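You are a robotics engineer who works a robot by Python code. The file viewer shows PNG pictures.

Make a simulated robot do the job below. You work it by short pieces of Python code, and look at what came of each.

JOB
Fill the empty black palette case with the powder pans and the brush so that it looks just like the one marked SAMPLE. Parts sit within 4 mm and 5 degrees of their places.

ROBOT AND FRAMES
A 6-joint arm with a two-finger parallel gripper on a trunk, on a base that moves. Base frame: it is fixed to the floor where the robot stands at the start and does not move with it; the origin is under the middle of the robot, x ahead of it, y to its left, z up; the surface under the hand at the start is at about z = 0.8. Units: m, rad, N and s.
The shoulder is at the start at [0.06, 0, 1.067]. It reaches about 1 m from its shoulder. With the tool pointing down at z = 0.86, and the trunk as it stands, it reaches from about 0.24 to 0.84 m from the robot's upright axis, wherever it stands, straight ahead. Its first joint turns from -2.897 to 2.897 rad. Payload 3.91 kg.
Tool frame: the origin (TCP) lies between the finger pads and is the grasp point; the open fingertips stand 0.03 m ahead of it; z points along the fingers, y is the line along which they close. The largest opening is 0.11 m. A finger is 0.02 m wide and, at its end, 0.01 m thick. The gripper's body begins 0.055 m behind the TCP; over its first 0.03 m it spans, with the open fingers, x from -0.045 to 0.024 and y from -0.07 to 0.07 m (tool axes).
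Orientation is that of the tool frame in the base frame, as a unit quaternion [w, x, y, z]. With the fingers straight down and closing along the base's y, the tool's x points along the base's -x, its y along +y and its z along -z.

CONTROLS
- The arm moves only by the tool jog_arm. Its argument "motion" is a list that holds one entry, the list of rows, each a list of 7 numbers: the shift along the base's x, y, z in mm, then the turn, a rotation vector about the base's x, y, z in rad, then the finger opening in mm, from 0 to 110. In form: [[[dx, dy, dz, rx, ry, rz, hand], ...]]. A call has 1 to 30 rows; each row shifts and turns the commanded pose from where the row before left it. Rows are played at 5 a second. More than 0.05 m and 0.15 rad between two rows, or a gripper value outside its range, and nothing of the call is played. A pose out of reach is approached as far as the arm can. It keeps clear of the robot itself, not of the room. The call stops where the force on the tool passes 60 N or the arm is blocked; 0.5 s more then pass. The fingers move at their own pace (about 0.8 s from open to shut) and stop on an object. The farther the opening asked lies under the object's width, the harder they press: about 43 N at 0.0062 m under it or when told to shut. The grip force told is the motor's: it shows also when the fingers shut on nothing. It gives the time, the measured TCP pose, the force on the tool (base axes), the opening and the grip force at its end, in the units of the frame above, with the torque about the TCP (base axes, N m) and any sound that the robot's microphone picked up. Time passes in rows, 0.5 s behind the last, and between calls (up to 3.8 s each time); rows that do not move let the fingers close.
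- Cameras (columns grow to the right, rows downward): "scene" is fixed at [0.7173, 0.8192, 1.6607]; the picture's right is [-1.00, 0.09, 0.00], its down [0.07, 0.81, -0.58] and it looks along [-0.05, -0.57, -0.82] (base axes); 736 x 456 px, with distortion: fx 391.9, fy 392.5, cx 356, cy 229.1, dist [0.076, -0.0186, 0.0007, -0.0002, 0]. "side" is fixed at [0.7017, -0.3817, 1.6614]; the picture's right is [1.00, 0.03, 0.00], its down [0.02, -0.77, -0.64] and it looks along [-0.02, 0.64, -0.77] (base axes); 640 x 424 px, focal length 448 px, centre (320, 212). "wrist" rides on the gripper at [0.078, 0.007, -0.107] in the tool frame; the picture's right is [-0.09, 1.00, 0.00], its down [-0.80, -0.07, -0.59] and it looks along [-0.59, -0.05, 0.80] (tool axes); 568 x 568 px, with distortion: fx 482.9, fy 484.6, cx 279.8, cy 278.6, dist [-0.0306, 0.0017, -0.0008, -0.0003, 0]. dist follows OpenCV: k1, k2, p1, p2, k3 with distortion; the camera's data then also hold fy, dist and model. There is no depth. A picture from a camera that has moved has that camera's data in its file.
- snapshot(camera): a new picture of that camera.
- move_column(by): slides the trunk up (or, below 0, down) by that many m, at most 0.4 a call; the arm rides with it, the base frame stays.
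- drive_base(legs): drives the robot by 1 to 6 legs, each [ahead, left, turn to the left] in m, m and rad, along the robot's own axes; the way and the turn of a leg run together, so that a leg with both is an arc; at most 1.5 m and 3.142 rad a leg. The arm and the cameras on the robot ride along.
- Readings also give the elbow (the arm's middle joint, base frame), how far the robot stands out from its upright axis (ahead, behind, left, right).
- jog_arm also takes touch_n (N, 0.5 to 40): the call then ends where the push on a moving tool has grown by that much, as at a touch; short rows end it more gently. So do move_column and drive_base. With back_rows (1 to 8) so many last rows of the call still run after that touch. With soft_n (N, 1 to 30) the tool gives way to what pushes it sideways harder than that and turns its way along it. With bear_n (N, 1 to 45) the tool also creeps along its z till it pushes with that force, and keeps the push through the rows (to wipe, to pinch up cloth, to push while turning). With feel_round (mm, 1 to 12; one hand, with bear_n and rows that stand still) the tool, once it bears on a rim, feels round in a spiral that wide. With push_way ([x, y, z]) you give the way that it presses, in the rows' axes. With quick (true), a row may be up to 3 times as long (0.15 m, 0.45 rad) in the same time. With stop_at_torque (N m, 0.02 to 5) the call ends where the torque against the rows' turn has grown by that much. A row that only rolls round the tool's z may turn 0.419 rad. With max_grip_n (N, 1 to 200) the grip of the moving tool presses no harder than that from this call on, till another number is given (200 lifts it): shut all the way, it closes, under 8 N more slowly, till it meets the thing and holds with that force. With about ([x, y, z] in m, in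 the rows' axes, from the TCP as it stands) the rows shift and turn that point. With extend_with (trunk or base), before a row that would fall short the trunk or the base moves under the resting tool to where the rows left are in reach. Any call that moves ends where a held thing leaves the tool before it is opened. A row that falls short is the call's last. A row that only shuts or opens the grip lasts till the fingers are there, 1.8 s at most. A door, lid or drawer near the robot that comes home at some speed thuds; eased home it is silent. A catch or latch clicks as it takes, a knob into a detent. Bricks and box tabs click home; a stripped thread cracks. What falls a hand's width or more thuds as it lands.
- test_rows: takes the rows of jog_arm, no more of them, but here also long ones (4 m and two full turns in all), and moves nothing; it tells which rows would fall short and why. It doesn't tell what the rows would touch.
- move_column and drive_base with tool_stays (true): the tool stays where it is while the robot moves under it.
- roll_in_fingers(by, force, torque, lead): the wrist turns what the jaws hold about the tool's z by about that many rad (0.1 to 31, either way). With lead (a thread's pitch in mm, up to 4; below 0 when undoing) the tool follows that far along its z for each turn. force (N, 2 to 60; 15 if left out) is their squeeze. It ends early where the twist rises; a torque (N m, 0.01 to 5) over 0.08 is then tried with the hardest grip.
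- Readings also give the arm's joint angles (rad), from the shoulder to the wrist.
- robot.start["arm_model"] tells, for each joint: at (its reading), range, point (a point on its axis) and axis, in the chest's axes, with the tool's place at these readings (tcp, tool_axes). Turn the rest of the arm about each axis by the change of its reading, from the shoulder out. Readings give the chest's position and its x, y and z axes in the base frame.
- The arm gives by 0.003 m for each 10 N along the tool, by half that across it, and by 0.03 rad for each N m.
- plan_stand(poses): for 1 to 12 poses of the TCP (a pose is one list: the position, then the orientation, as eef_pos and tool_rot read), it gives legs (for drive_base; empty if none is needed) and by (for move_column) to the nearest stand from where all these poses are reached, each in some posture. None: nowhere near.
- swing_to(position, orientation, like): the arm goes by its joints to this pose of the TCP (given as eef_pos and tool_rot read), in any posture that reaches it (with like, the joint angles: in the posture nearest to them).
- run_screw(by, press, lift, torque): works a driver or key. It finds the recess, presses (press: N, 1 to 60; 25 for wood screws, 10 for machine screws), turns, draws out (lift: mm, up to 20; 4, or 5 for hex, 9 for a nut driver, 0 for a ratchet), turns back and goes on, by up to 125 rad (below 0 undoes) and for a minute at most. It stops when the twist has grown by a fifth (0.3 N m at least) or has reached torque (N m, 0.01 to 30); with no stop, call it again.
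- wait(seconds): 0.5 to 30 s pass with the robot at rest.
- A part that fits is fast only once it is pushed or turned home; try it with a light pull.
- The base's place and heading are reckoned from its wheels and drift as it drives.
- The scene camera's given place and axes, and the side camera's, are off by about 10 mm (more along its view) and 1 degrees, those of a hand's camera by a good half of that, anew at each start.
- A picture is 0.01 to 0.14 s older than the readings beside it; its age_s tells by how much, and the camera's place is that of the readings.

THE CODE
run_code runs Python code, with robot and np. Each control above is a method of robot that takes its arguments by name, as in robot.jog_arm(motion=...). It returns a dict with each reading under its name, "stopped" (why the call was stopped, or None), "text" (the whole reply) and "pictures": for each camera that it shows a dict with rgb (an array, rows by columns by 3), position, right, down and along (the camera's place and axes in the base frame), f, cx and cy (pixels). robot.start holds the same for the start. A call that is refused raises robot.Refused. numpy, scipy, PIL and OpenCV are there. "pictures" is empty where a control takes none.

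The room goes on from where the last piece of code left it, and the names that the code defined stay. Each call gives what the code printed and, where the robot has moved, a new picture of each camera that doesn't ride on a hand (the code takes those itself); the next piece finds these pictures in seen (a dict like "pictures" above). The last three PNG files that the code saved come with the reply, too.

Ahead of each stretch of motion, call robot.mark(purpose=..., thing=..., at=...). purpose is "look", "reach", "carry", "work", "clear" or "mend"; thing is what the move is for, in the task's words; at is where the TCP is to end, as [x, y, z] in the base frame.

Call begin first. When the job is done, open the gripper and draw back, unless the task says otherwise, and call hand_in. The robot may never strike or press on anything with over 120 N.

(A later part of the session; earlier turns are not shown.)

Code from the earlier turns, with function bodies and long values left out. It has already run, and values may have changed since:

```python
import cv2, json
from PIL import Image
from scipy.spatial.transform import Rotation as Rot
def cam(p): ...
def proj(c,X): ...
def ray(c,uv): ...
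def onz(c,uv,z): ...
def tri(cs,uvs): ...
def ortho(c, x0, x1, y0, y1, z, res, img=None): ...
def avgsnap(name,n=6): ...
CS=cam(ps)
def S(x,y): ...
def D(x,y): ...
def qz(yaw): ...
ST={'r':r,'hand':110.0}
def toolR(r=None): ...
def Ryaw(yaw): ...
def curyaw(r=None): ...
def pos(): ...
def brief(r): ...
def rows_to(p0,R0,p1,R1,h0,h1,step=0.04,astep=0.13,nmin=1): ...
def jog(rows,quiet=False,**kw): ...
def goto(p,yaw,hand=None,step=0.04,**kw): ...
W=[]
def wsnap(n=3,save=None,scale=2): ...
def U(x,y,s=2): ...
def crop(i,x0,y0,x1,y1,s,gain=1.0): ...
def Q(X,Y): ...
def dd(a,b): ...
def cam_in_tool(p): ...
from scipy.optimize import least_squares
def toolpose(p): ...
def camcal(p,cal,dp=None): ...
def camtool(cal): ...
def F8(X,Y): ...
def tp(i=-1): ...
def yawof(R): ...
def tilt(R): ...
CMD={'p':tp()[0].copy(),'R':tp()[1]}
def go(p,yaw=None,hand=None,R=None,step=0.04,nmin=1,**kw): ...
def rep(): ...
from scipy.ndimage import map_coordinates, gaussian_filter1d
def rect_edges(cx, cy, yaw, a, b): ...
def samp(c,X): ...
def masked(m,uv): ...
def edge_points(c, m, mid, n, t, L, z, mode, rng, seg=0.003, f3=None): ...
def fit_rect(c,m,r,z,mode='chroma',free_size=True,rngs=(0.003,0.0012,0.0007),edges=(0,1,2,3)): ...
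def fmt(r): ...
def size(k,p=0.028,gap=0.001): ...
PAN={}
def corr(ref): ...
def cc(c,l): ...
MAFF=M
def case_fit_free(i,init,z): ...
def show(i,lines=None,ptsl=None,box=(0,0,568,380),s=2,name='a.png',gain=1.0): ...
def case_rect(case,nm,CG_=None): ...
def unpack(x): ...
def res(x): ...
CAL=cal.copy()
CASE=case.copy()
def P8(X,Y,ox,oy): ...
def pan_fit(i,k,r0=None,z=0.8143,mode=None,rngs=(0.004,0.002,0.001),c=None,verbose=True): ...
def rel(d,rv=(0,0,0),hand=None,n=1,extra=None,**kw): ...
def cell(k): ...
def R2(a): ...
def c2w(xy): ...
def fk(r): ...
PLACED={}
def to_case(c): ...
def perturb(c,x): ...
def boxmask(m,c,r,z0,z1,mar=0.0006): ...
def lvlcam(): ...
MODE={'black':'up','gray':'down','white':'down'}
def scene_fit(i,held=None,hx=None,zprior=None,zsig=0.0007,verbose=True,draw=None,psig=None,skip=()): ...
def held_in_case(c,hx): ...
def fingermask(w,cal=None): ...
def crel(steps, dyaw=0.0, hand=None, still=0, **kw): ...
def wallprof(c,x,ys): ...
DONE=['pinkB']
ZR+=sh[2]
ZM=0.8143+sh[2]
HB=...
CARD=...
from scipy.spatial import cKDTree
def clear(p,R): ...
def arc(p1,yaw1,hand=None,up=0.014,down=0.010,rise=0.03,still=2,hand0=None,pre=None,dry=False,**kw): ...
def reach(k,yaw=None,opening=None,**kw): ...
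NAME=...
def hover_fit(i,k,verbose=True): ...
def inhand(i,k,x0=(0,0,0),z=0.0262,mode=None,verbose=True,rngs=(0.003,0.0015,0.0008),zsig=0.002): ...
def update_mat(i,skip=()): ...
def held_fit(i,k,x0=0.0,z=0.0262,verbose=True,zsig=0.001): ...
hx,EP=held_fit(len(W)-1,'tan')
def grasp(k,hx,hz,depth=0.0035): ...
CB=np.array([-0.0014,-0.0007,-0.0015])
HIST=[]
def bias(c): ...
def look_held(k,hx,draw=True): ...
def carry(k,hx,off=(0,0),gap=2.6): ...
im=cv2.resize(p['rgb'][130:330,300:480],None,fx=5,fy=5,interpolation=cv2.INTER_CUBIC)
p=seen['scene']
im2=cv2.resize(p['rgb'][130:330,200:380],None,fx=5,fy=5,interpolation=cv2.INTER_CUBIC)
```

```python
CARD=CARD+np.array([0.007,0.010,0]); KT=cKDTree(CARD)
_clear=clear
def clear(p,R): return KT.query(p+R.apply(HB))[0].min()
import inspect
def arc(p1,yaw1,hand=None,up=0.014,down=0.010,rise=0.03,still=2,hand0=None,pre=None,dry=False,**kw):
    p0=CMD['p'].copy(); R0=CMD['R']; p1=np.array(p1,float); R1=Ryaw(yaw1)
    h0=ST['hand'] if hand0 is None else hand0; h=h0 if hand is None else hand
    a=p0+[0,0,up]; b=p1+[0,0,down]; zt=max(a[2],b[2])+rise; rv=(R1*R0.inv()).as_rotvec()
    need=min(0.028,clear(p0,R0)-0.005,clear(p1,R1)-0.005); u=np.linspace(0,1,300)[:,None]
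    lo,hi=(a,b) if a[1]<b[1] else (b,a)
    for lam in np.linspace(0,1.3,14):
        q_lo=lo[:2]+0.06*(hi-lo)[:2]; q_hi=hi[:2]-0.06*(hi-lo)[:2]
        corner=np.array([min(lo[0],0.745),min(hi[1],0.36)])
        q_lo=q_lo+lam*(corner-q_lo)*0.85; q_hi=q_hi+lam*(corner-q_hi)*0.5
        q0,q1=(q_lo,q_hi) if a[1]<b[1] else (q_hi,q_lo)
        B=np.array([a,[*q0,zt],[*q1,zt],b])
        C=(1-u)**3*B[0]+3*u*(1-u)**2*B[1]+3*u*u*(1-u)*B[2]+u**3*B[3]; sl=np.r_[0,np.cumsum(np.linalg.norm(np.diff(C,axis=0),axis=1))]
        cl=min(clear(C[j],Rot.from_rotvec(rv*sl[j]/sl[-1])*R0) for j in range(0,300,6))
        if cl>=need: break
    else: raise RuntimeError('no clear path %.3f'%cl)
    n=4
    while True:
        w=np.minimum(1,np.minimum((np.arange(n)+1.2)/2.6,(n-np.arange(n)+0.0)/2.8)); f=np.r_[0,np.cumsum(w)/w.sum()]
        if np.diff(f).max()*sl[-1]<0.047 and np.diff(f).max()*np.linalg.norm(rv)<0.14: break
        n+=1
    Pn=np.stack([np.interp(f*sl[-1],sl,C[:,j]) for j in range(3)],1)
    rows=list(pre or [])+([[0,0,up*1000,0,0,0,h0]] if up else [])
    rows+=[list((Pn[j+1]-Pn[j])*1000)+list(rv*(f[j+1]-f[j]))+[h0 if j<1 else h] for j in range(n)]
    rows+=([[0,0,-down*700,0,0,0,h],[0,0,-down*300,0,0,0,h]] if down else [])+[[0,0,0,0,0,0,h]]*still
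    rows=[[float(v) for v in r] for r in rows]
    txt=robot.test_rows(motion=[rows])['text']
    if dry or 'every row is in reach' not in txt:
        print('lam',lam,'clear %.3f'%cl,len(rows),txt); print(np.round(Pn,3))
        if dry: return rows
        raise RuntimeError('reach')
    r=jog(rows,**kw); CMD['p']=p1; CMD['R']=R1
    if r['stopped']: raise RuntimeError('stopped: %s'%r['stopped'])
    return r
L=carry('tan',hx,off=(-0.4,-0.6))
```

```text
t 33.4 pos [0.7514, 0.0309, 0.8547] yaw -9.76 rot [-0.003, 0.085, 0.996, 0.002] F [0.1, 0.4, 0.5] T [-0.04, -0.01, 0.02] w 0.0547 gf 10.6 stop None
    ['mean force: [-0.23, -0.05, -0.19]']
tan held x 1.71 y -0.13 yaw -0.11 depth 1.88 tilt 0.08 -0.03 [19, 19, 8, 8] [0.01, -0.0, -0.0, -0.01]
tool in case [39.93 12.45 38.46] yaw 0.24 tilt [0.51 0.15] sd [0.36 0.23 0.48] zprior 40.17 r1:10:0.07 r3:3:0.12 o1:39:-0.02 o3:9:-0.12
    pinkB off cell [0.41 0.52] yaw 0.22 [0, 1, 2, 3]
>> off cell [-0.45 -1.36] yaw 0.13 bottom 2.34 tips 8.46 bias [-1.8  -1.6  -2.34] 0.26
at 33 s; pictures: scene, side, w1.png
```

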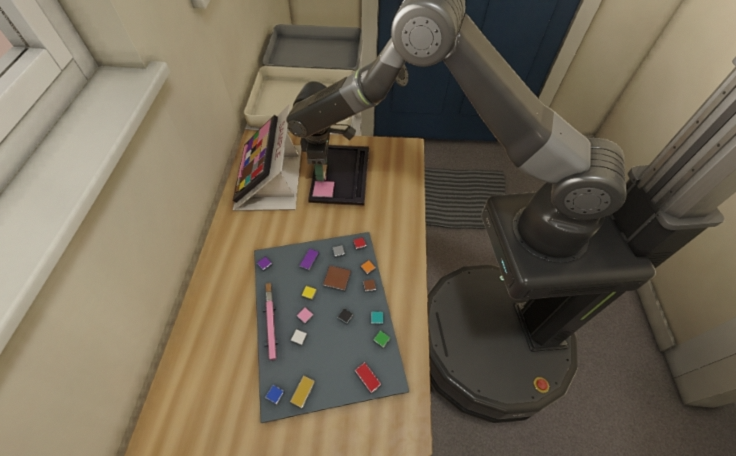

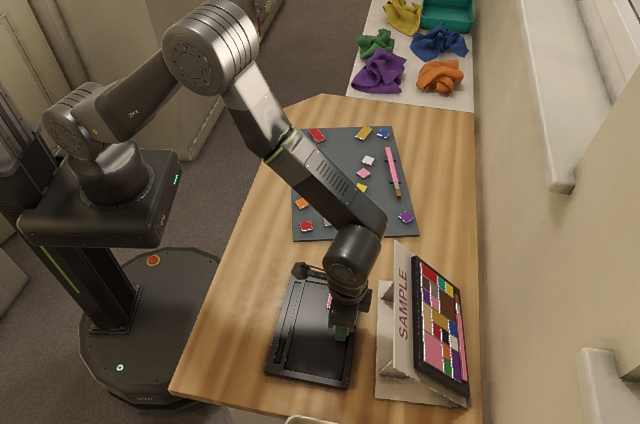

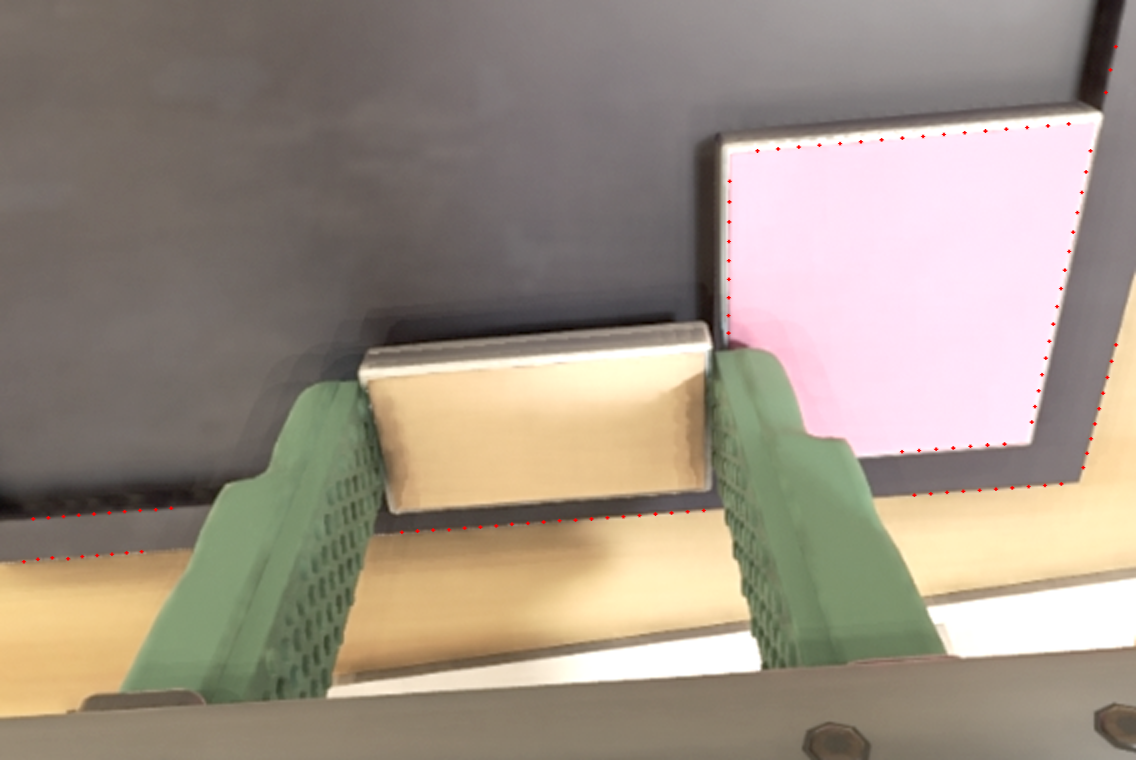

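```python
crel([(0.2,0.7,-2.6),(0.2,0.6,-1.7),(0,0,-1.0)],dyaw=-L['yaw'],still=2,touch_n=4)
L=look_held('tan',L['hx'])
```

```text
t 34.6 pos [0.7528, 0.0327, 0.848] yaw -9.76 rot [-0.003, 0.085, 0.996, 0.002] F [0.1, 0.1, -0.3] T [0.0, 0.01, 0.03] w 0.0547 gf 10.7 stop None
    ['mean force: [0.31, -0.04, 0.35]']
tan held x 1.74 y -0.13 yaw -0.06 depth 1.82 tilt 0.09 -0.04 [19, 19, 8, 8] [0.01, 0.0, -0.02, 0.0]
tool in case [40.7  14.41 33.45] yaw 0.08 tilt [0.3  0.24] sd [0.24 0.2  0.31] zprior 33.93 r1:10:0.06 o1:36:-0.04 o3:7:-0.02
    pinkB off cell [0.48 0.77] yaw 0.05 [0, 1, 2, 3]
>> off cell [0.29 0.47] yaw 0.02 bottom -2.73 tips 3.45 bias [-1.32 -1.01 -2.05] 0.22
at 35 s; pictures: scene, side, w1.png
```

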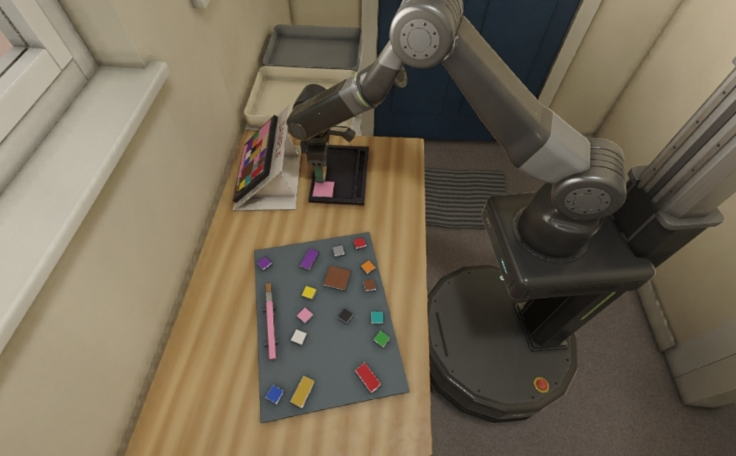

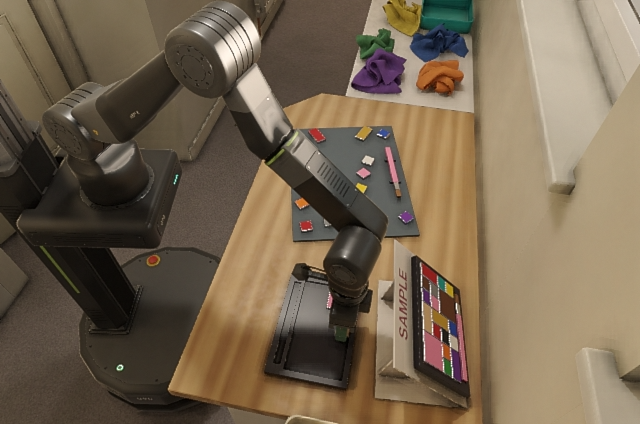

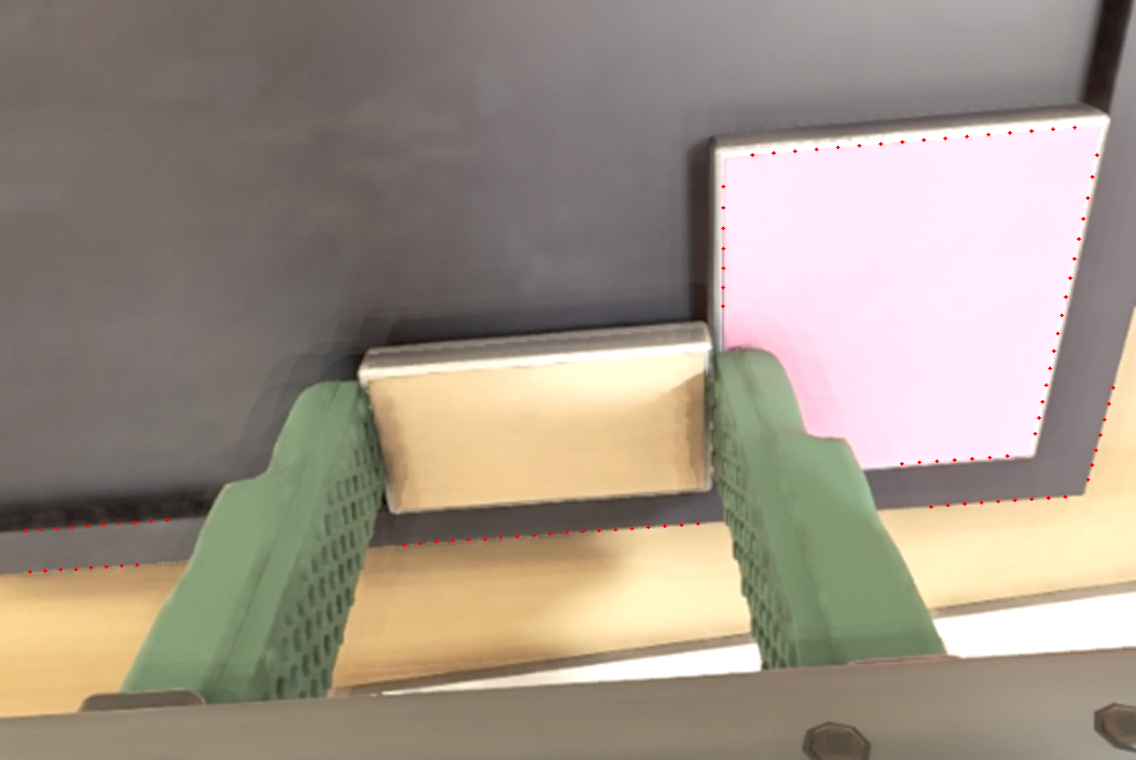

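```python
i=len(W)-1; print(i)
A=np.hstack([crop(i,508,20,568,100,10,1.5),crop(i,330,45,390,125,10,1.5)])
Image.fromarray(A).save('a.png')
for z_ in (0.0023,0.0033,0.0043,0.0053):
    ZP=z_; print('ZP',z_)
    for j,k,h in [(9,None,None),(12,'tan',L['hx']),(13,'tan',L['hx'])]:
        c,sn=scene_fit(j,k,h,zprior=W[j]['eef'][2],zsig=0.004,psig={'pinkB':0.003})
ZP=0.0023
```

```text
13
ZP 0.0023
tool in case [29.88 70.07 30.05] yaw 0.32 tilt [0.09 0.56] sd [0.22 0.15 0.23] zprior 31.90 r1:7:0.03 r3:9:0.17 o1:30:-0.03 o3:14:-0.11
    pinkB off cell [ 0.67 -0.03] yaw 0.10 [0, 1, 2, 3]
tool in case [39.9  12.49 38.45] yaw 0.26 tilt [0.51 0.13] sd [0.38 0.23 0.49] zprior 40.70 r1:10:0.07 r3:3:0.13 o1:39:-0.05 o3:9:-0.09
    pinkB off cell [0.37 0.55] yaw 0.24 [0, 1, 2, 3]
tool in case [40.67 14.46 33.46] yaw 0.08 tilt [0.28 0.24] sd [0.25 0.21 0.33] zprior 34.00 r1:10:0.05 o1:36:-0.04 o3:7:0.00
    pinkB off cell [0.45 0.8 ] yaw 0.05 [0, 1, 2, 3]
ZP 0.0033
tool in case [29.12 69.91 31.04] yaw 0.34 tilt [0.08 0.56] sd [0.22 0.14 0.23] zprior 31.90 r1:8:0.01 r3:9:0.10 o1:30:-0.02 o3:14:-0.07
    pinkB off cell [-0.1  -0.19] yaw 0.12 [0, 1, 2, 3]
tool in case [39.2  11.96 39.55] yaw 0.24 tilt [0.45 0.15] sd [0.35 0.22 0.43] zprior 40.70 r1:11:0.06 r3:3:0.10 o1:38:-0.04 o3:9:-0.08
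    pinkB off cell [-0.31  0.  ] yaw 0.22 [0, 1, 2, 3]
tool in case [40.   13.86 34.45] yaw 0.10 tilt [0.29 0.24] sd [0.25 0.21 0.33] zprior 34.00 r1:10:0.04 o1:38:-0.04 o3:7:0.00
    pinkB off cell [-0.24  0.2 ] yaw 0.07 [0, 1, 2, 3]
ZP 0.0043
tool in case [28.35 69.76 32.03] yaw 0.36 tilt [0.07 0.56] sd [0.22 0.14 0.23] zprior 31.90 r1:7:0.01 r3:9:0.04 o1:29:-0.00 o3:14:-0.03
    pinkB off cell [-0.88 -0.35] yaw 0.15 [0, 1, 2, 3]
tool in case [38.52 11.42 40.61] yaw 0.23 tilt [0.41 0.18] sd [0.32 0.2  0.39] zprior 40.70 r1:10:0.04 r3:3:0.07 o1:40:-0.03 o3:9:-0.06
    pinkB off cell [-0.98 -0.55] yaw 0.22 [0, 1, 2, 3]
tool in case [39.34 13.26 35.43] yaw 0.13 tilt [0.3  0.24] sd [0.25 0.21 0.32] zprior 34.00 r1:10:0.02 o1:38:-0.00 o3:7:0.00
    pinkB off cell [-0.94 -0.4 ] yaw 0.10 [0, 1, 2, 3]
ZP 0.0053
tool in case [27.57 69.61 33.01] yaw 0.38 tilt [0.06 0.55] sd [0.22 0.14 0.23] zprior 31.90 r1:8:-0.02 r3:9:0.02 o1:30:0.01 o3:15:0.01
    pinkB off cell [-1.65 -0.51] yaw 0.16 [0, 1, 2, 3]
tool in case [37.85 10.89 41.68] yaw 0.22 tilt [0.37 0.21] sd [0.29 0.19 0.35] zprior 40.70 r1:11:0.02 r3:3:0.02 o1:39:-0.01 o3:9:-0.04
    pinkB off cell [-1.65 -1.1 ] yaw 0.21 [0, 1, 2, 3]
tool in case [38.67 12.66 36.42] yaw 0.15 tilt [0.3  0.25] sd [0.25 0.21 0.32] zprior 34.00 r1:10:0.01 o1:39:0.01 o3:7:0.00
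    pinkB off cell [-1.64 -1.  ] yaw 0.12 [0, 1, 2, 3]
at 35 s; pictures: a.png
```

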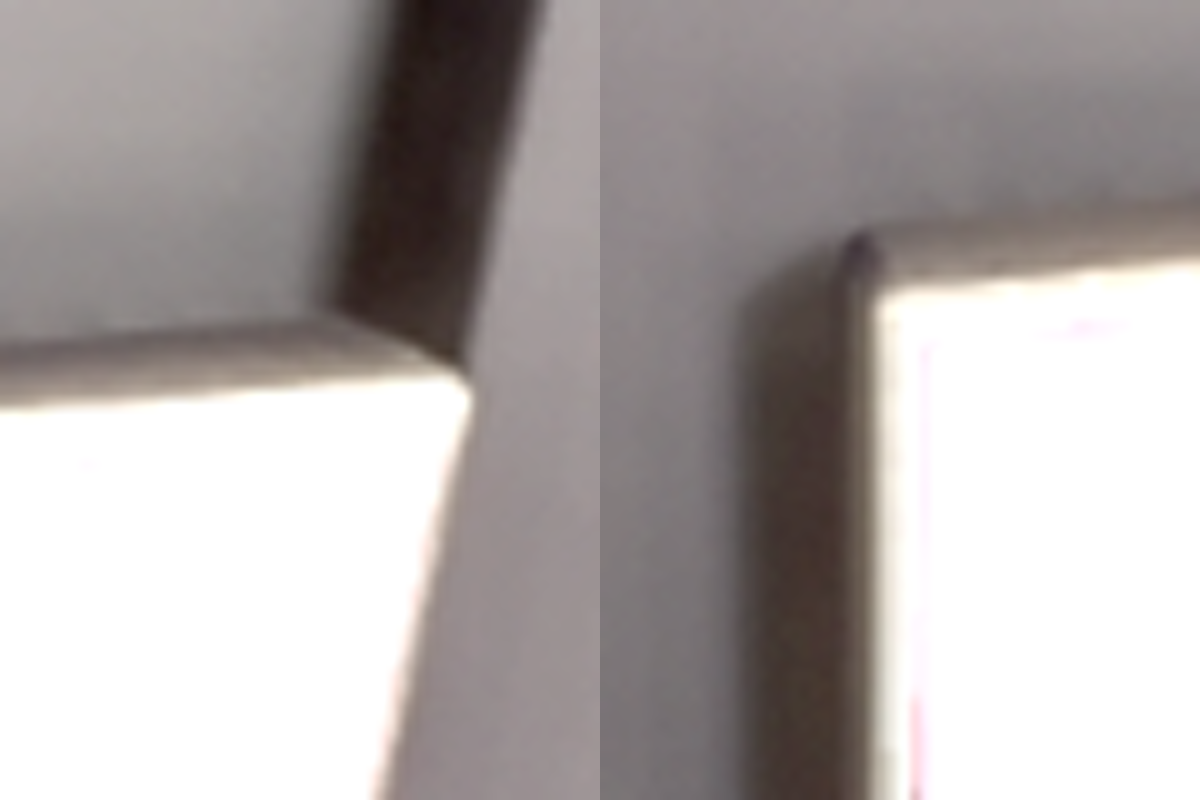

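```python
def fingerrect(i,side,xf,res=0.0001):
    c=lvlcam(); c['rgb']=W[i]['rgb']
    ys=np.arange(-0.004,0.020,res); zs=np.arange(-0.036,0.0,res); Y,Z=np.meshgrid(ys,zs[::-1])
    V,_=samp(c,np.stack([np.full_like(Y,xf),side*(W[i]['w']/2+Y),Z],-1)); return V
ims=[np.hstack([fingerrect(i,s_,-0.0095) for i in (1,3,4,5,9,10,13)]) for s_ in(-1,1)]
Image.fromarray(np.clip(np.vstack(ims)*1.6,0,255).astype(np.uint8)).save('a.png')
def outer_edge(i,side,xf):
    V=fingerrect(i,side,xf); g=(V[...,1]-(V[...,0]+V[...,2])/2)/(V.sum(-1)/3+10); g=V[...,1]/(V[...,0]+5)
    zs=np.arange(-0.036,0.0,0.0001)[::-1]; ys=np.arange(-0.004,0.020,0.0001)
    sel=(zs<-0.016)&(zs>-0.024); pr=V[sel].mean(0); 
    d=np.linalg.norm(gaussian_filter1d(pr,2,axis=0,order=1),axis=1); k0=np.searchsorted(ys,0.007); k1=np.searchsorted(ys,0.014); k=k0+np.argmax(d[k0:k1]); w=np.clip(d[k-8:k+9]-0.5*d[k],0,None)
    yo=(ys[k-8:k+9]*w).sum()/w.sum()
    sel=(ys>0.0015)&(ys<0.006); pr=V[:,sel].mean(1); d=np.linalg.norm(gaussian_filter1d(pr,2,axis=0,order=1),axis=1); k0=np.argmin(abs(zs+0.026)); k=k0+np.argmax(d[k0:-10]); w=np.clip(d[k-8:k+9]-0.5*d[k],0,None)
    return yo*1e3,(zs[k-8:k+9]*w).sum()/w.sum()*1e3
for xf in(-0.0105,-0.0095,-0.0085):
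    print(xf)
    for i in (0,1,2,3,4,5,9,10,13):
        a,b=outer_edge(i,-1,xf),outer_edge(i,1,xf); print('  ',i,W[i]['w'],np.round(a,2),np.round(b,2),'sum %.2f'%(a[0]+b[0]))
```

```text
-0.0105
   0 0.1099 [  9.14 -28.51] [  9.45 -28.61] sum 18.59
   1 0.1099 [  9.12 -28.53] [  9.38 -28.52] sum 18.50
   2 0.1099 [  9.39 -28.56] [  9.21 -28.13] sum 18.61
   3 0.1099 [  9.17 -28.7 ] [  9.27 -28.22] sum 18.45
   4 0.07 [  9.6  -28.47] [  9.83 -28.33] sum 19.43
   5 0.0659 [  9.65 -28.28] [ 10.06 -28.21] sum 19.71
   9 0.061 [  9.52 -28.57] [  9.8  -28.28] sum 19.32
   10 0.0638 [  9.63 -28.72] [  9.74 -28.56] sum 19.37
   13 0.0547 [  9.79 -28.63] [ 10.07 -29.43] sum 19.87
-0.0095
   0 0.1099 [ 10.27 -30.46] [ 10.27 -30.59] sum 20.54
   1 0.1099 [ 10.23 -30.48] [ 10.27 -30.53] sum 20.50
   2 0.1099 [ 10.52 -30.49] [ 10.05 -30.18] sum 20.56
   3 0.1099 [ 10.29 -30.79] [ 10.1  -30.24] sum 20.39
   4 0.07 [ 10.44 -30.55] [ 10.16 -30.38] sum 20.60
   5 0.0659 [ 10.47 -30.36] [ 10.62 -30.29] sum 21.09
   9 0.061 [ 10.28 -30.66] [ 10.31 -30.33] sum 20.59
   10 0.0638 [ 10.42 -30.74] [ 10.27 -30.68] sum 20.70
   13 0.0547 [ 10.53 -30.63] [ 10.55 -31.59] sum 21.08
-0.0085
   0 0.1099 [ 11.39 -32.38] [ 11.08 -32.6 ] sum 22.47
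   1 0.1099 [ 11.3  -32.39] [ 11.1  -32.58] sum 22.39
   2 0.1099 [ 11.62 -32.4 ] [ 10.88 -32.22] sum 22.50
   3 0.1099 [ 11.4  -32.84] [ 10.92 -32.2 ] sum 22.32
   4 0.07 [ 11.25 -32.59] [ 10.63 -32.47] sum 21.88
   5 0.0659 [ 11.28 -32.45] [ 11.12 -32.38] sum 22.40
   9 0.061 [ 11.03 -32.74] [ 10.78 -32.4 ] sum 21.82
   10 0.0638 [ 11.18 -32.76] [ 10.78 -32.76] sum 21.97
   13 0.0547 [ 11.25 -32.65] [ 10.98 -33.73] sum 22.22
at 35 s; pictures: a.png
```

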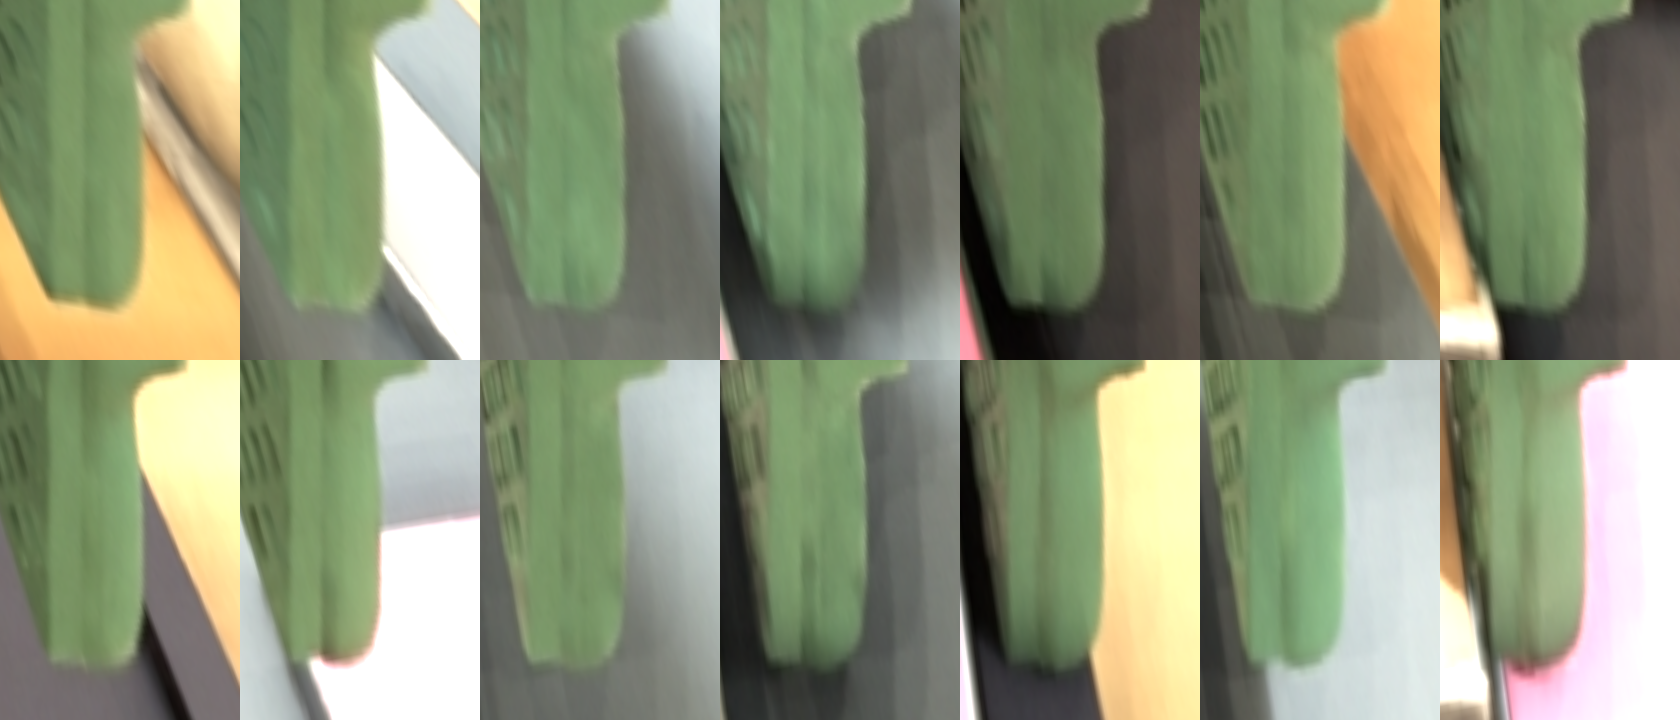

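```python
dC=np.array([0.00066,0.00009,-0.0012]); CAL[:3]+=dC
sh=(Ryaw(CASE[2]).as_matrix()@dC); CASE[:2]+=sh[:2]; ZR+=sh[2]; ZM+=sh[2]; ZP=0.0038; ZHP=ZM+0.03+0.010
for k in PAN: PAN[k][:2]+=sh[:2]
hx=L['hx'].copy(); hx[3]+=0.0012; hx[0]-=0.00066
c,sn=scene_fit(13,'tan',hx,zprior=W[13]['eef'][2],zsig=0.004,psig={'pinkB':0.003}); PLACED['pinkB']=sn['pinkB'][0].copy()
CB=bias(c); print(CB)
L=look_held('tan',hx,draw=False)
```

```text
tool in case [40.32 13.47 33.74] yaw 0.12 tilt [0.29 0.25] sd [0.25 0.21 0.32] zprior 32.80 r1:10:0.03 o1:39:-0.02 o3:7:0.00
    pinkB off cell [-0.6 -0.1] yaw 0.09 [0, 1, 2, 3]
[-0.00248897 -0.0016705  -0.00055868]
tan held x 1.08 y -0.04 yaw -0.07 depth 3.02 tilt 0.09 -0.02 [19, 19, 8, 8] [0.01, 0.0, 0.0, -0.0]
tool in case [40.3  13.42 33.78] yaw 0.13 tilt [0.32 0.24] sd [0.23 0.18 0.31] zprior 33.04 r1:10:0.03 o1:39:-0.01 o3:7:0.01
    pinkB off cell [-0.62 -0.13] yaw 0.10 [0, 1, 2, 3]
>> off cell [-0.76 -0.44] yaw 0.06 bottom -1.20 tips 3.78 bias [-2.53 -1.72 -0.52] 0.28
at 35 s; pictures: none, as the robot has not moved
```

```python
def release(k,d=(0,0,0),dyaw=0.0):
    w=size(k)[1]*1000+6; rows=[]
    if np.abs(d).max()>0 or dyaw: rows=[[*(R2(CASE[2])@np.array(d[:2],float)),d[2],0,0,dyaw,0],[0,0,0,0,0,0,0]]
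    robot.mark(purpose="clear",thing=NAME[k],at=[float(v) for v in CMD['p']+CB])
    jog(rows+[[0,0,0,0,0,0,w]])
    if rows: CMD['p']=CMD['p']+np.array(rows[0][:3])/1000; CMD['R']=Rot.from_euler('z',dyaw)*CMD['R']
    return check(k)
def check(k):
    global CB
    i=wsnap(); PLACED[k]=np.r_[cell(k),0]
    if k not in DONE: DONE.append(k)
    c,sn=scene_fit(i,zprior=(W[i]['eef'][2]+tp(i)[0][2]+CMD['p'][2]+CB[2])/3,zsig=0.001,psig={k:0.003},draw='w1.png')
    for n_,(p_,js) in sn.items():
        if n_==k or len(js)>=3: PLACED[n_]=p_ if n_==k else (p_+PLACED[n_])/2
    CB=0.5*CB+0.5*bias(c); VIEWS.append(i); print('bias',np.round(bias(c)*1e3,2))
    return c
VIEWS=[9]
c=release('tan',(0.7,0.3,0.3))
```

```text
t 35.5 pos [0.7536, 0.0341, 0.8484] yaw -9.87 rot [-0.003, 0.086, 0.996, 0.004] F [0.0, -0.8, 0.1] T [0.0, -0.01, 0.01] w 0.061 gf 0.1 stop None
    ['mean force: [-0.1, 0.1, -0.19]']
tool in case [41.18 13.81 33.91] yaw 0.07 tilt [0.28 0.45] sd [0.21 0.18 0.24] zprior 33.69 r1:8:0.03 o1:38:-0.02 o3:8:-0.01
    pinkB off cell [-0.58 -0.08] yaw 0.04 [0, 1, 2, 3]
    tan off cell [-0.21 -0.47] yaw -0.69 [0, 1, 2, 3]
bias [-2.33 -1.66 -0.69]
at 36 s; pictures: scene, side, w1.png
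```

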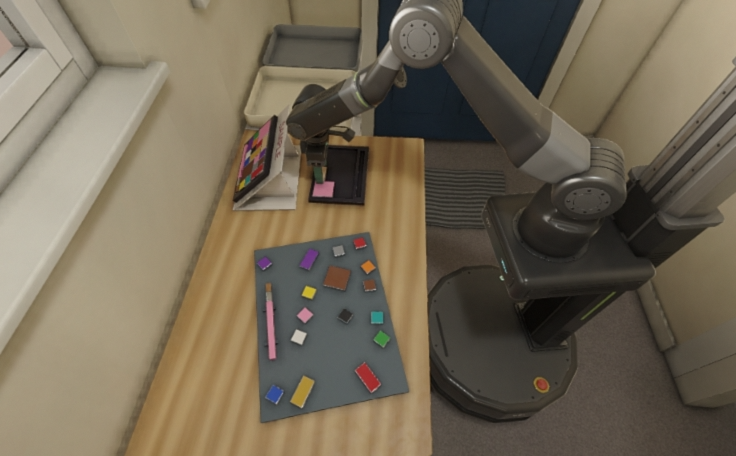

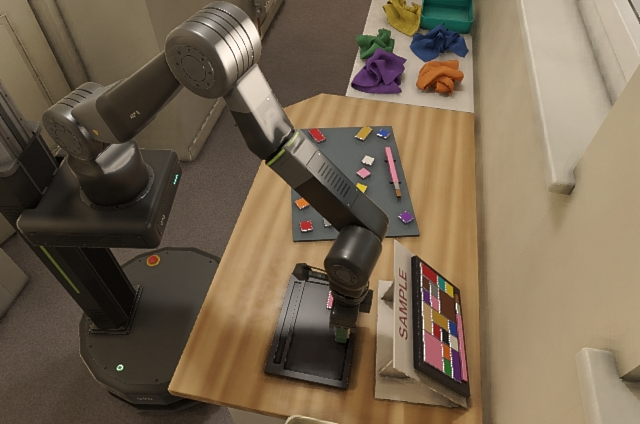

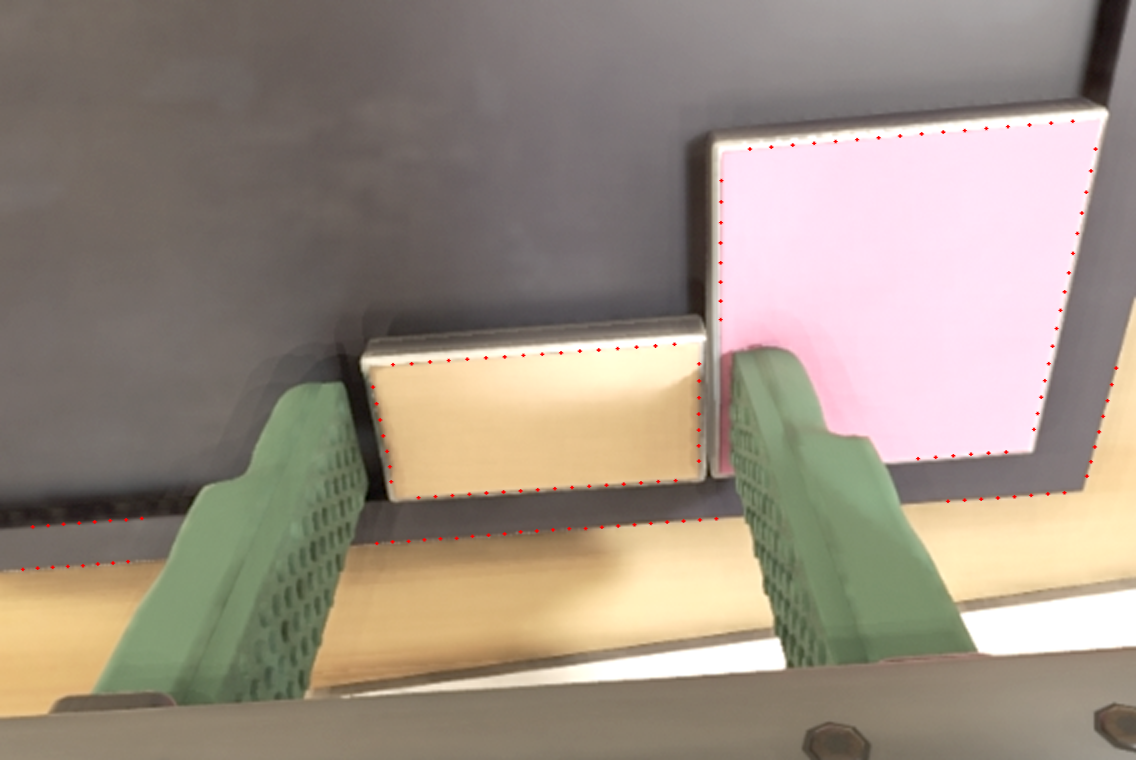

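```python
BR0=np.r_[onz(CS,[S(194,773)],0.818)[0][:2],1]@MAFF; BR1=np.r_[onz(CS,[S(210,1077)],0.818)[0][:2],1]@MAFF
print(BR0,BR1,np.linalg.norm(BR1-BR0))
def outline(r,n=12):
    u=np.linspace(-.5,.5,n); P_=np.r_[np.c_[u,u*0-.5],np.c_[u,u*0+.5],np.c_[u*0-.5,u],np.c_[u*0+.5,u]]*np.array(r[3:5]); return np.array(r[:2])+P_@R2(r[2]).T
def finger_room(k,yaw):
    w=size(k)[1]+0.009; F_=np.vstack([outline([*(PAN[k][:2]+R2(yaw)@np.array([0,s_*(w/2+0.0052)])),yaw,0.021,0.0105]) for s_ in(-1,1)])
    v=BR1-BR0; O=[outline(PAN[j]) for j in PAN if j!=k and j not in DONE]+[outline([*(BR0+BR1)/2,np.arctan2(v[1],v[0]),np.linalg.norm(v),0.03],40)]
    return cKDTree(np.vstack(O)).query(F_)[0].min()
def pick_yaw(k):
    a,b=size(k); st=np.pi/2 if abs(a-b)<0.01 else np.pi
    o=[(PAN[k][2]+j*st) for j in range(-2,3)]; o=sorted([y for y in o if abs(y-CASE[2])<np.radians(100)],key=lambda y:abs(y-CASE[2]))
    print(k,[(round(np.degrees(y),1),round(finger_room(k,y)*1e3,1)) for y in o])
    return [y for y in o if finger_room(k,y)>0.005][0]
for k in PAN:
    if k not in DONE: pick_yaw(k)
COFF=np.array([-0.0012,-0.001,-0.0008])
k='purpleS'; i=reach(k,pick_yaw(k)); hx,hz=hover_fit(i,k); update_mat(i,skip=[k])
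```

```text
[0.89749609 0.3728996 ] [0.88158945 0.55136833] 0.17917619139223467
purpleS [(np.float64(-53.3), np.float64(34.9)), (np.float64(36.7), np.float64(28.4))]
purpleL [(np.float64(-29.7), np.float64(28.1))]
gray [(np.float64(3.7), np.float64(15.4)), (np.float64(-86.3), np.float64(15.8))]
redS [(np.float64(12.9), np.float64(26.7)), (np.float64(-77.1), np.float64(15.2))]
orange [(np.float64(32.2), np.float64(5.8)), (np.float64(-57.8), np.float64(12.2))]
brownS [(np.float64(3.6), np.float64(2.5)), (np.float64(-86.4), np.float64(22.4))]
brownB [(np.float64(-20.7), np.float64(18.3)), (np.float64(69.3), np.float64(19.8))]
yellow [(np.float64(-25.8), np.float64(7.8)), (np.float64(64.2), np.float64(18.3))]
pinkS [(np.float64(-47.2), np.float64(6.9)), (np.float64(42.8), np.float64(16.1))]
black [(np.float64(-43.5), np.float64(32.4)), (np.float64(46.5), np.float64(28.3))]
teal [(np.float64(-6.7), np.float64(1.5)), (np.float64(-96.7), np.float64(21.7)), (np.float64(83.3), np.float64(21.7))]
green [(np.float64(-43.1), np.float64(8.1)), (np.float64(46.9), np.float64(9.7))]
white [(np.float64(-23.2), np.float64(4.3)), (np.float64(66.8), np.float64(15.5))]
redL [(np.float64(-57.7), np.float64(39.2))]
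gold [(np.float64(59.9), np.float64(7.6))]
blue [(np.float64(-39.1), np.float64(20.8)), (np.float64(50.9), np.float64(6.0))]
purpleS [(np.float64(-53.3), np.float64(34.9)), (np.float64(36.7), np.float64(28.4))]
Traceback (most recent call last):
  File "code38", line 18, in <module>
    k='purpleS'; i=reach(k,pick_yaw(k)); hx,hz=hover_fit(i,k); update_mat(i,skip=[k])
                   ~~~~~^^^^^^^^^^^^^^^
  File "code26", line 52, in reach
    arc(p,PAN[k][2],hand=opening or size(k)[1]*1000+9,**kw)
    ~~~^^^^^^^^^^^^^^^^^^^^^^^^^^^^^^^^^^^^^^^^^^^^^^^^^^^^
  File "code32", line 21, in arc
    else: raise RuntimeError('no clear path %.3f'%cl)
          ^^^^^^^^^^^^^^^^^^^^^^^^^^^^^^^^^^^^^^^^^^^
RuntimeError: no clear path 0.022
at 36 s; pictures: none, as the robot has not moved
```

```python
def arc(p1,yaw1,hand=None,up=0.014,down=0.010,rise=0.03,still=2,hand0=None,pre=None,dry=False,**kw):
    p0=CMD['p'].copy(); R0=CMD['R']; p1=np.array(p1,float); R1=Ryaw(yaw1)
    h0=ST['hand'] if hand0 is None else hand0; h=h0 if hand is None else hand
    a=p0+[0,0,up]; b=p1+[0,0,down]; zt=max(a[2],b[2])+rise; rv=(R1*R0.inv()).as_rotvec()
    need=min(0.028,clear(p0,R0)-0.005,clear(p1,R1)-0.005); u=np.linspace(0,1,300)[:,None]
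    out=a[1]<b[1]; lo,hi=(a,b) if out else (b,a)
    for lam,s0 in sorted([(l,s_) for l in np.linspace(0,1.3,14) for s_ in(0,0.15,0.3,0.45)],key=lambda t:t[0]+t[1]*1.5):
        q_lo=lo[:2]+0.06*(hi-lo)[:2]; q_hi=hi[:2]-0.06*(hi-lo)[:2]
        corner=np.array([min(lo[0],0.745),min(hi[1],0.36)])
        q_lo=q_lo+lam*(corner-q_lo)*0.85; q_hi=q_hi+lam*(corner-q_hi)*0.5
        q0,q1=(q_lo,q_hi) if out else (q_hi,q_lo)
        B=np.array([a,[*q0,zt],[*q1,zt],b])
        C=(1-u)**3*B[0]+3*u*(1-u)**2*B[1]+3*u*u*(1-u)*B[2]+u**3*B[3]; sl=np.r_[0,np.cumsum(np.linalg.norm(np.diff(C,axis=0),axis=1))]
        fs=sl/sl[-1]; G=np.clip((fs-s0)/(1-s0),0,1) if out else np.clip(fs/(1-s0),0,1)
        cl=min(clear(C[j],Rot.from_rotvec(rv*G[j])*R0) for j in range(0,300,6))
        if cl>=need: break
    else: raise RuntimeError('no clear path %.3f'%cl)
    cost=np.r_[0,np.cumsum(np.maximum(np.diff(sl)/0.046,np.diff(G)*np.linalg.norm(rv)/0.138))]
    n=4
    while True:
        w=np.minimum(1,np.minimum((np.arange(n)+1.2)/2.6,(n-np.arange(n)+0.0)/2.8)); f=np.r_[0,np.cumsum(w)/w.sum()]
        if np.diff(f).max()*cost[-1]<1: break
        n+=1
    Pn=np.stack([np.interp(f*cost[-1],cost,C[:,j]) for j in range(3)],1); Gn=np.interp(f*cost[-1],cost,G)
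    rows=list(pre or [])+([[0,0,up*1000,0,0,0,h0]] if up else [])
    rows+=[list((Pn[j+1]-Pn[j])*1000)+list(rv*(Gn[j+1]-Gn[j]))+[h0 if j<1 else h] for j in range(n)]
    rows+=([[0,0,-down*700,0,0,0,h],[0,0,-down*300,0,0,0,h]] if down else [])+[[0,0,0,0,0,0,h]]*still
    rows=[[float(v) for v in r] for r in rows]
    txt=robot.test_rows(motion=[rows])['text']
    if dry or 'every row is in reach' not in txt:
        print('lam',lam,s0,'clear %.3f'%cl,len(rows),txt); print(np.round(Pn,3))
        if dry: return rows
        raise RuntimeError('reach')
    r=jog(rows,**kw); CMD['p']=p1; CMD['R']=R1
    if r['stopped']: raise RuntimeError('stopped: %s'%r['stopped'])
    return r
k='purpleS'; i=reach(k,pick_yaw(k)); hx,hz=hover_fit(i,k); update_mat(i,skip=[k])
```

```text
purpleS [(np.float64(-53.3), np.float64(34.9)), (np.float64(36.7), np.float64(28.4))]
t 39.3 pos [0.9043, 0.3144, 0.8561] yaw -52.98 rot [-0.001, 0.446, 0.895, -0.001] F [-0.2, 0.2, -0.8] T [0.01, -0.03, 0.02] w 0.0369 gf 0.1 stop None
    ['mean force: [-0.27, -0.19, -0.2]']
tool [0.9058 0.3138 0.8567] yaw -53.04 tilt [-0.    0.18] | minus cmd [-1.18 -2.51 -1.63] [-0.    0.18  0.28] | eef-tool [-1.45  0.6  -0.57]
purpleS in hand x 0.96 y 1.51 yaw -0.42 depth -10.84 tilt 0.05 0.33 [7, 7, 7, 7] res 0.018 | flat x 0.0002 y 0.0016 yaw -0.42 a 24.83 b 24.80
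height over the pan: by size 40.54, by pose 39.26
at 39 s; pictures: scene, side, w1.png
```

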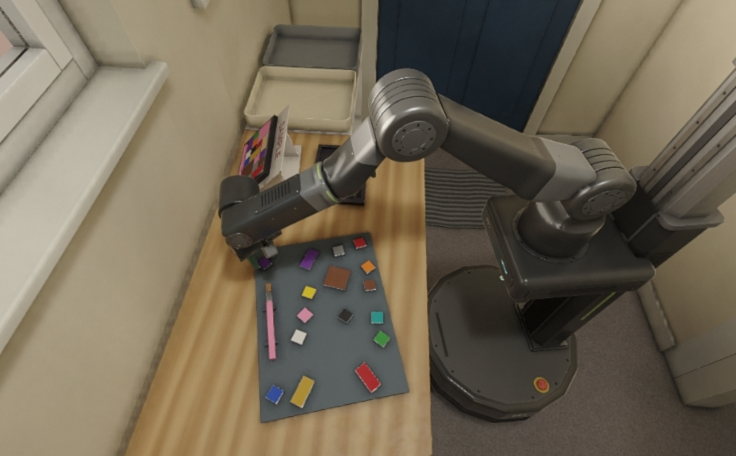

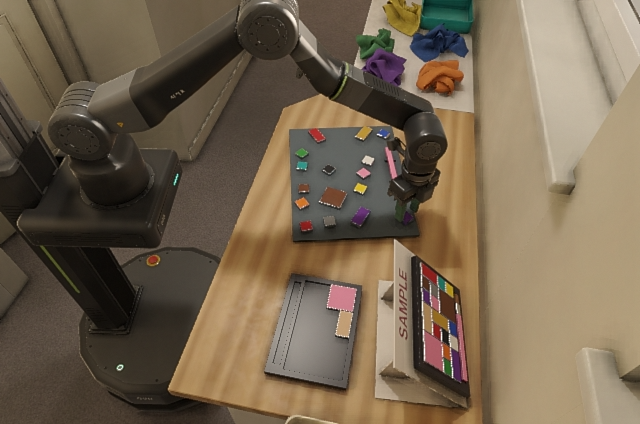

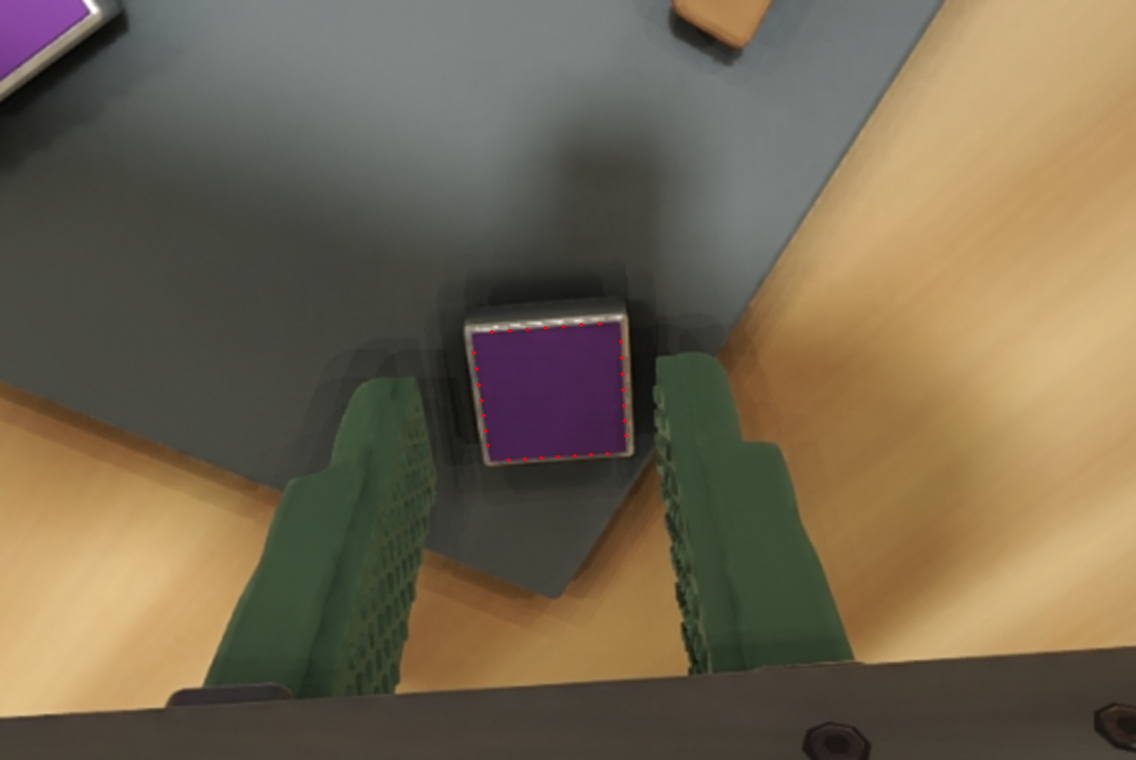

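```python
c=lvlcam(); c['rgb']=W[i]['rgb']
for md,sz in(('chroma',.025),('down',.027),('minup',.025)):
    r_,EP,e=fit_rect(c,None,[0.0002,0.0016,-0.007,sz,sz],-0.0393,md,rngs=(0.0008,0.0006)); print(md,fmt(r_),[len(a) for a in EP],e)
GF=14
def grasp(k,hx,hz,depth=0.0052,wsize=0.35):
    h=(1-wsize)*hz-wsize*hx[3]; yw=yawof(CMD['R'])
    ct=lvlcam()['t']; xy=ct[:2]+(hx[:2]-ct[:2])*(ct[2]+h)/(ct[2]-hx[3])
    d=R2(yw)@xy*1000; dz=-(h-(0.03-depth-0.0003))*1000; H=ST['hand']
    rows=[[d[0],d[1],dz*0.45,0,0,hx[2],H],[0,0,dz*0.35,0,0,0,H],[0,0,dz*0.2,0,0,0,H],[0,0,0,0,0,0,H],[0,0,0,0,0,0,0]]
    jog(rows,max_grip_n=GF); CMD['p']=CMD['p']+np.r_[d,dz]/1000; CMD['R']=Rot.from_euler('z',hx[2])*CMD['R']
    i=wsnap(); rep(); x,EP=held_fit(i,k,z=0.0297-depth); show(i,ptsl=EP,name='w1.png'); return x
hx=grasp(k,hx,hz)
```

```text
chroma x 0.0003 y 0.0016 yaw -0.42 a 24.83 b 24.81 [7, 7, 7, 7] 0.013209348185620667
down x -0.0000 y 0.0017 yaw -0.27 a 27.13 b 27.42 [8, 8, 8, 8] 0.015223057925083223
minup x 0.0001 y 0.0015 yaw -0.39 a 24.94 b 24.82 [7, 7, 7, 7] 0.02086995212479168
t 41.5 pos [0.9076, 0.3161, 0.8424] yaw -53.39 rot [0.0, 0.449, 0.893, 0.003] F [-0.1, 0.2, 1.7] T [0.08, 0.02, 0.01] w 0.0268 gf 12.3 stop None
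    ['mean force: [-0.22, -0.21, -0.21]']
tool [0.9065 0.3156 0.841 ] yaw -53.52 tilt [ 0.26 -0.05] | minus cmd [-1.98 -1.25 -2.07] [ 0.26 -0.05  0.22] | eef-tool [1.07 0.54 1.38]
purpleS held x 0.10 y 0.03 yaw -0.07 depth 5.06 tilt -0.08 0.77 [8, 8, 8, 8] [-0.03, -0.03, 0.01, 0.01]
at 42 s; pictures: scene, side, w1.png
```

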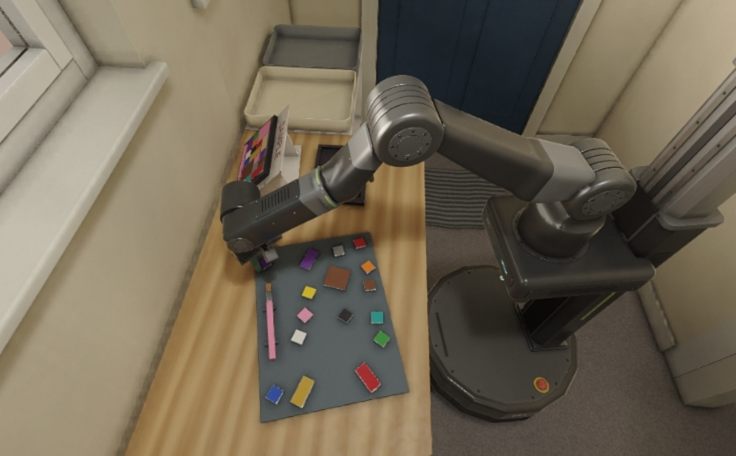

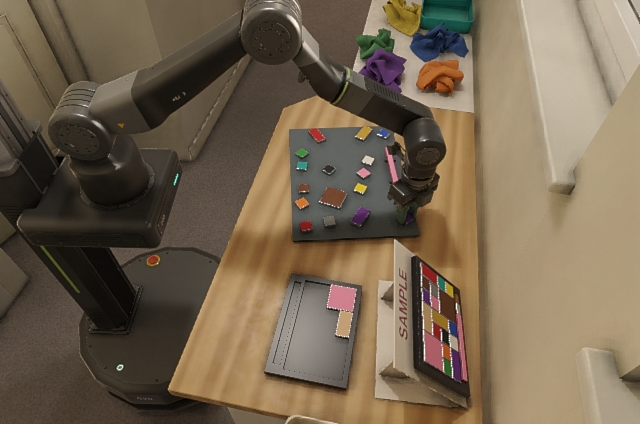

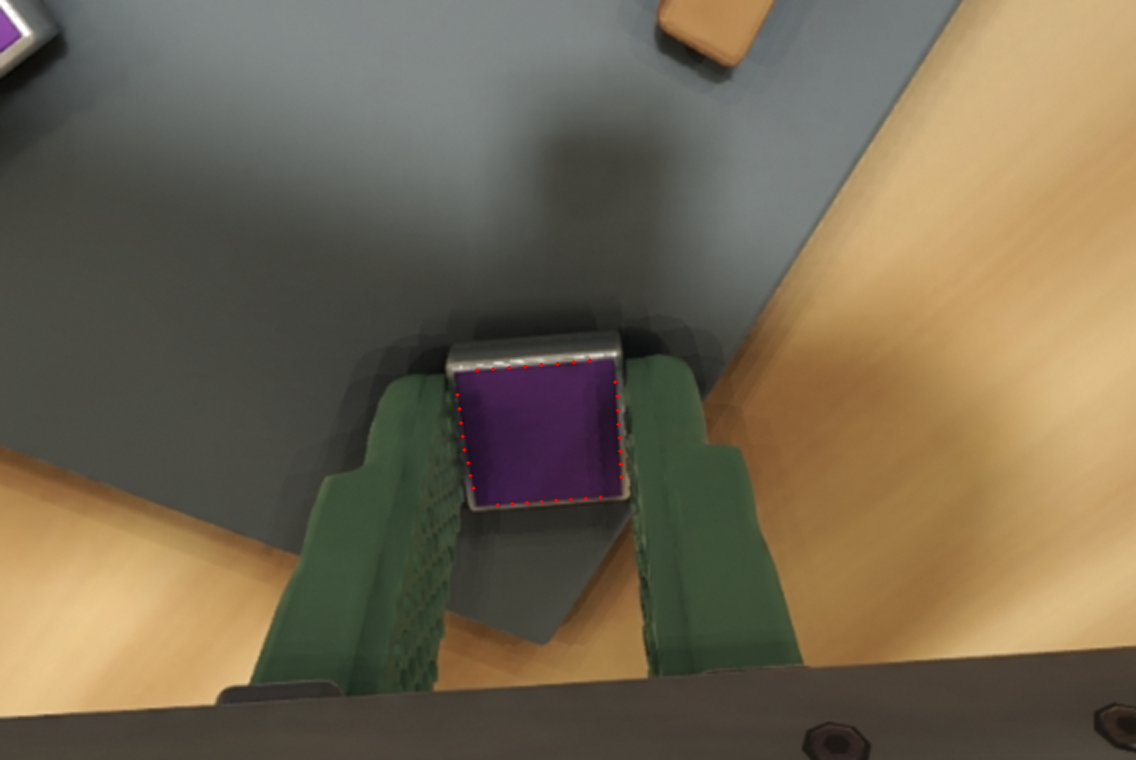

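```python
def carry(k,hx,off=(0,0),gap=3.0):
    ztool=ZR+ZP+gap/1000+0.0083-hx[3]
    tg=np.r_[c2w(cell(k)+np.array(off)/1000-hx[:2]),ztool]-CB
    robot.mark(purpose="carry",thing=NAME[k],at=[float(tg[0]),float(tg[1]),float(ZR+ZP+0.0305)])
    arc(tg,CASE[2]-hx[2]-np.radians(0.22),down=0.012)
    return look_held(k,hx)
L=carry(k,hx,off=(0,-0.3))
```

```text
t 45.4 pos [0.7473, -0.0088, 0.8548] yaw -9.76 rot [-0.002, 0.085, 0.996, 0.002] F [0.3, 0.0, -0.5] T [0.05, -0.01, 0.0] w 0.0268 gf 12.3 stop None
    ['mean force: [0.14, -0.01, -0.36]']
purpleS held x 0.54 y 0.10 yaw 0.11 depth 2.41 tilt -0.04 1.08 [8, 8, 8, 8] [-0.03, -0.03, 0.0, 0.01]
tool in case [ 42.53 -28.06  40.22] yaw 0.20 tilt [0.19 0.12] sd [0.18 0.25 0.21] zprior 39.39 r1:7:0.01 r2:23:0.02 o1:30:0.02 o2:17:-0.02
    pinkB off cell [-0.6  -0.03] yaw 0.19 [0, 1, 2]
    tan off cell [-0.31 -0.4 ] yaw -0.69 [0, 1, 3]
>> off cell [1.   0.15] yaw 0.31 bottom 4.63 tips 10.22 bias [-1.74 -1.51 -0.14] 0.35
at 45 s; pictures: scene, side, w1.png
```

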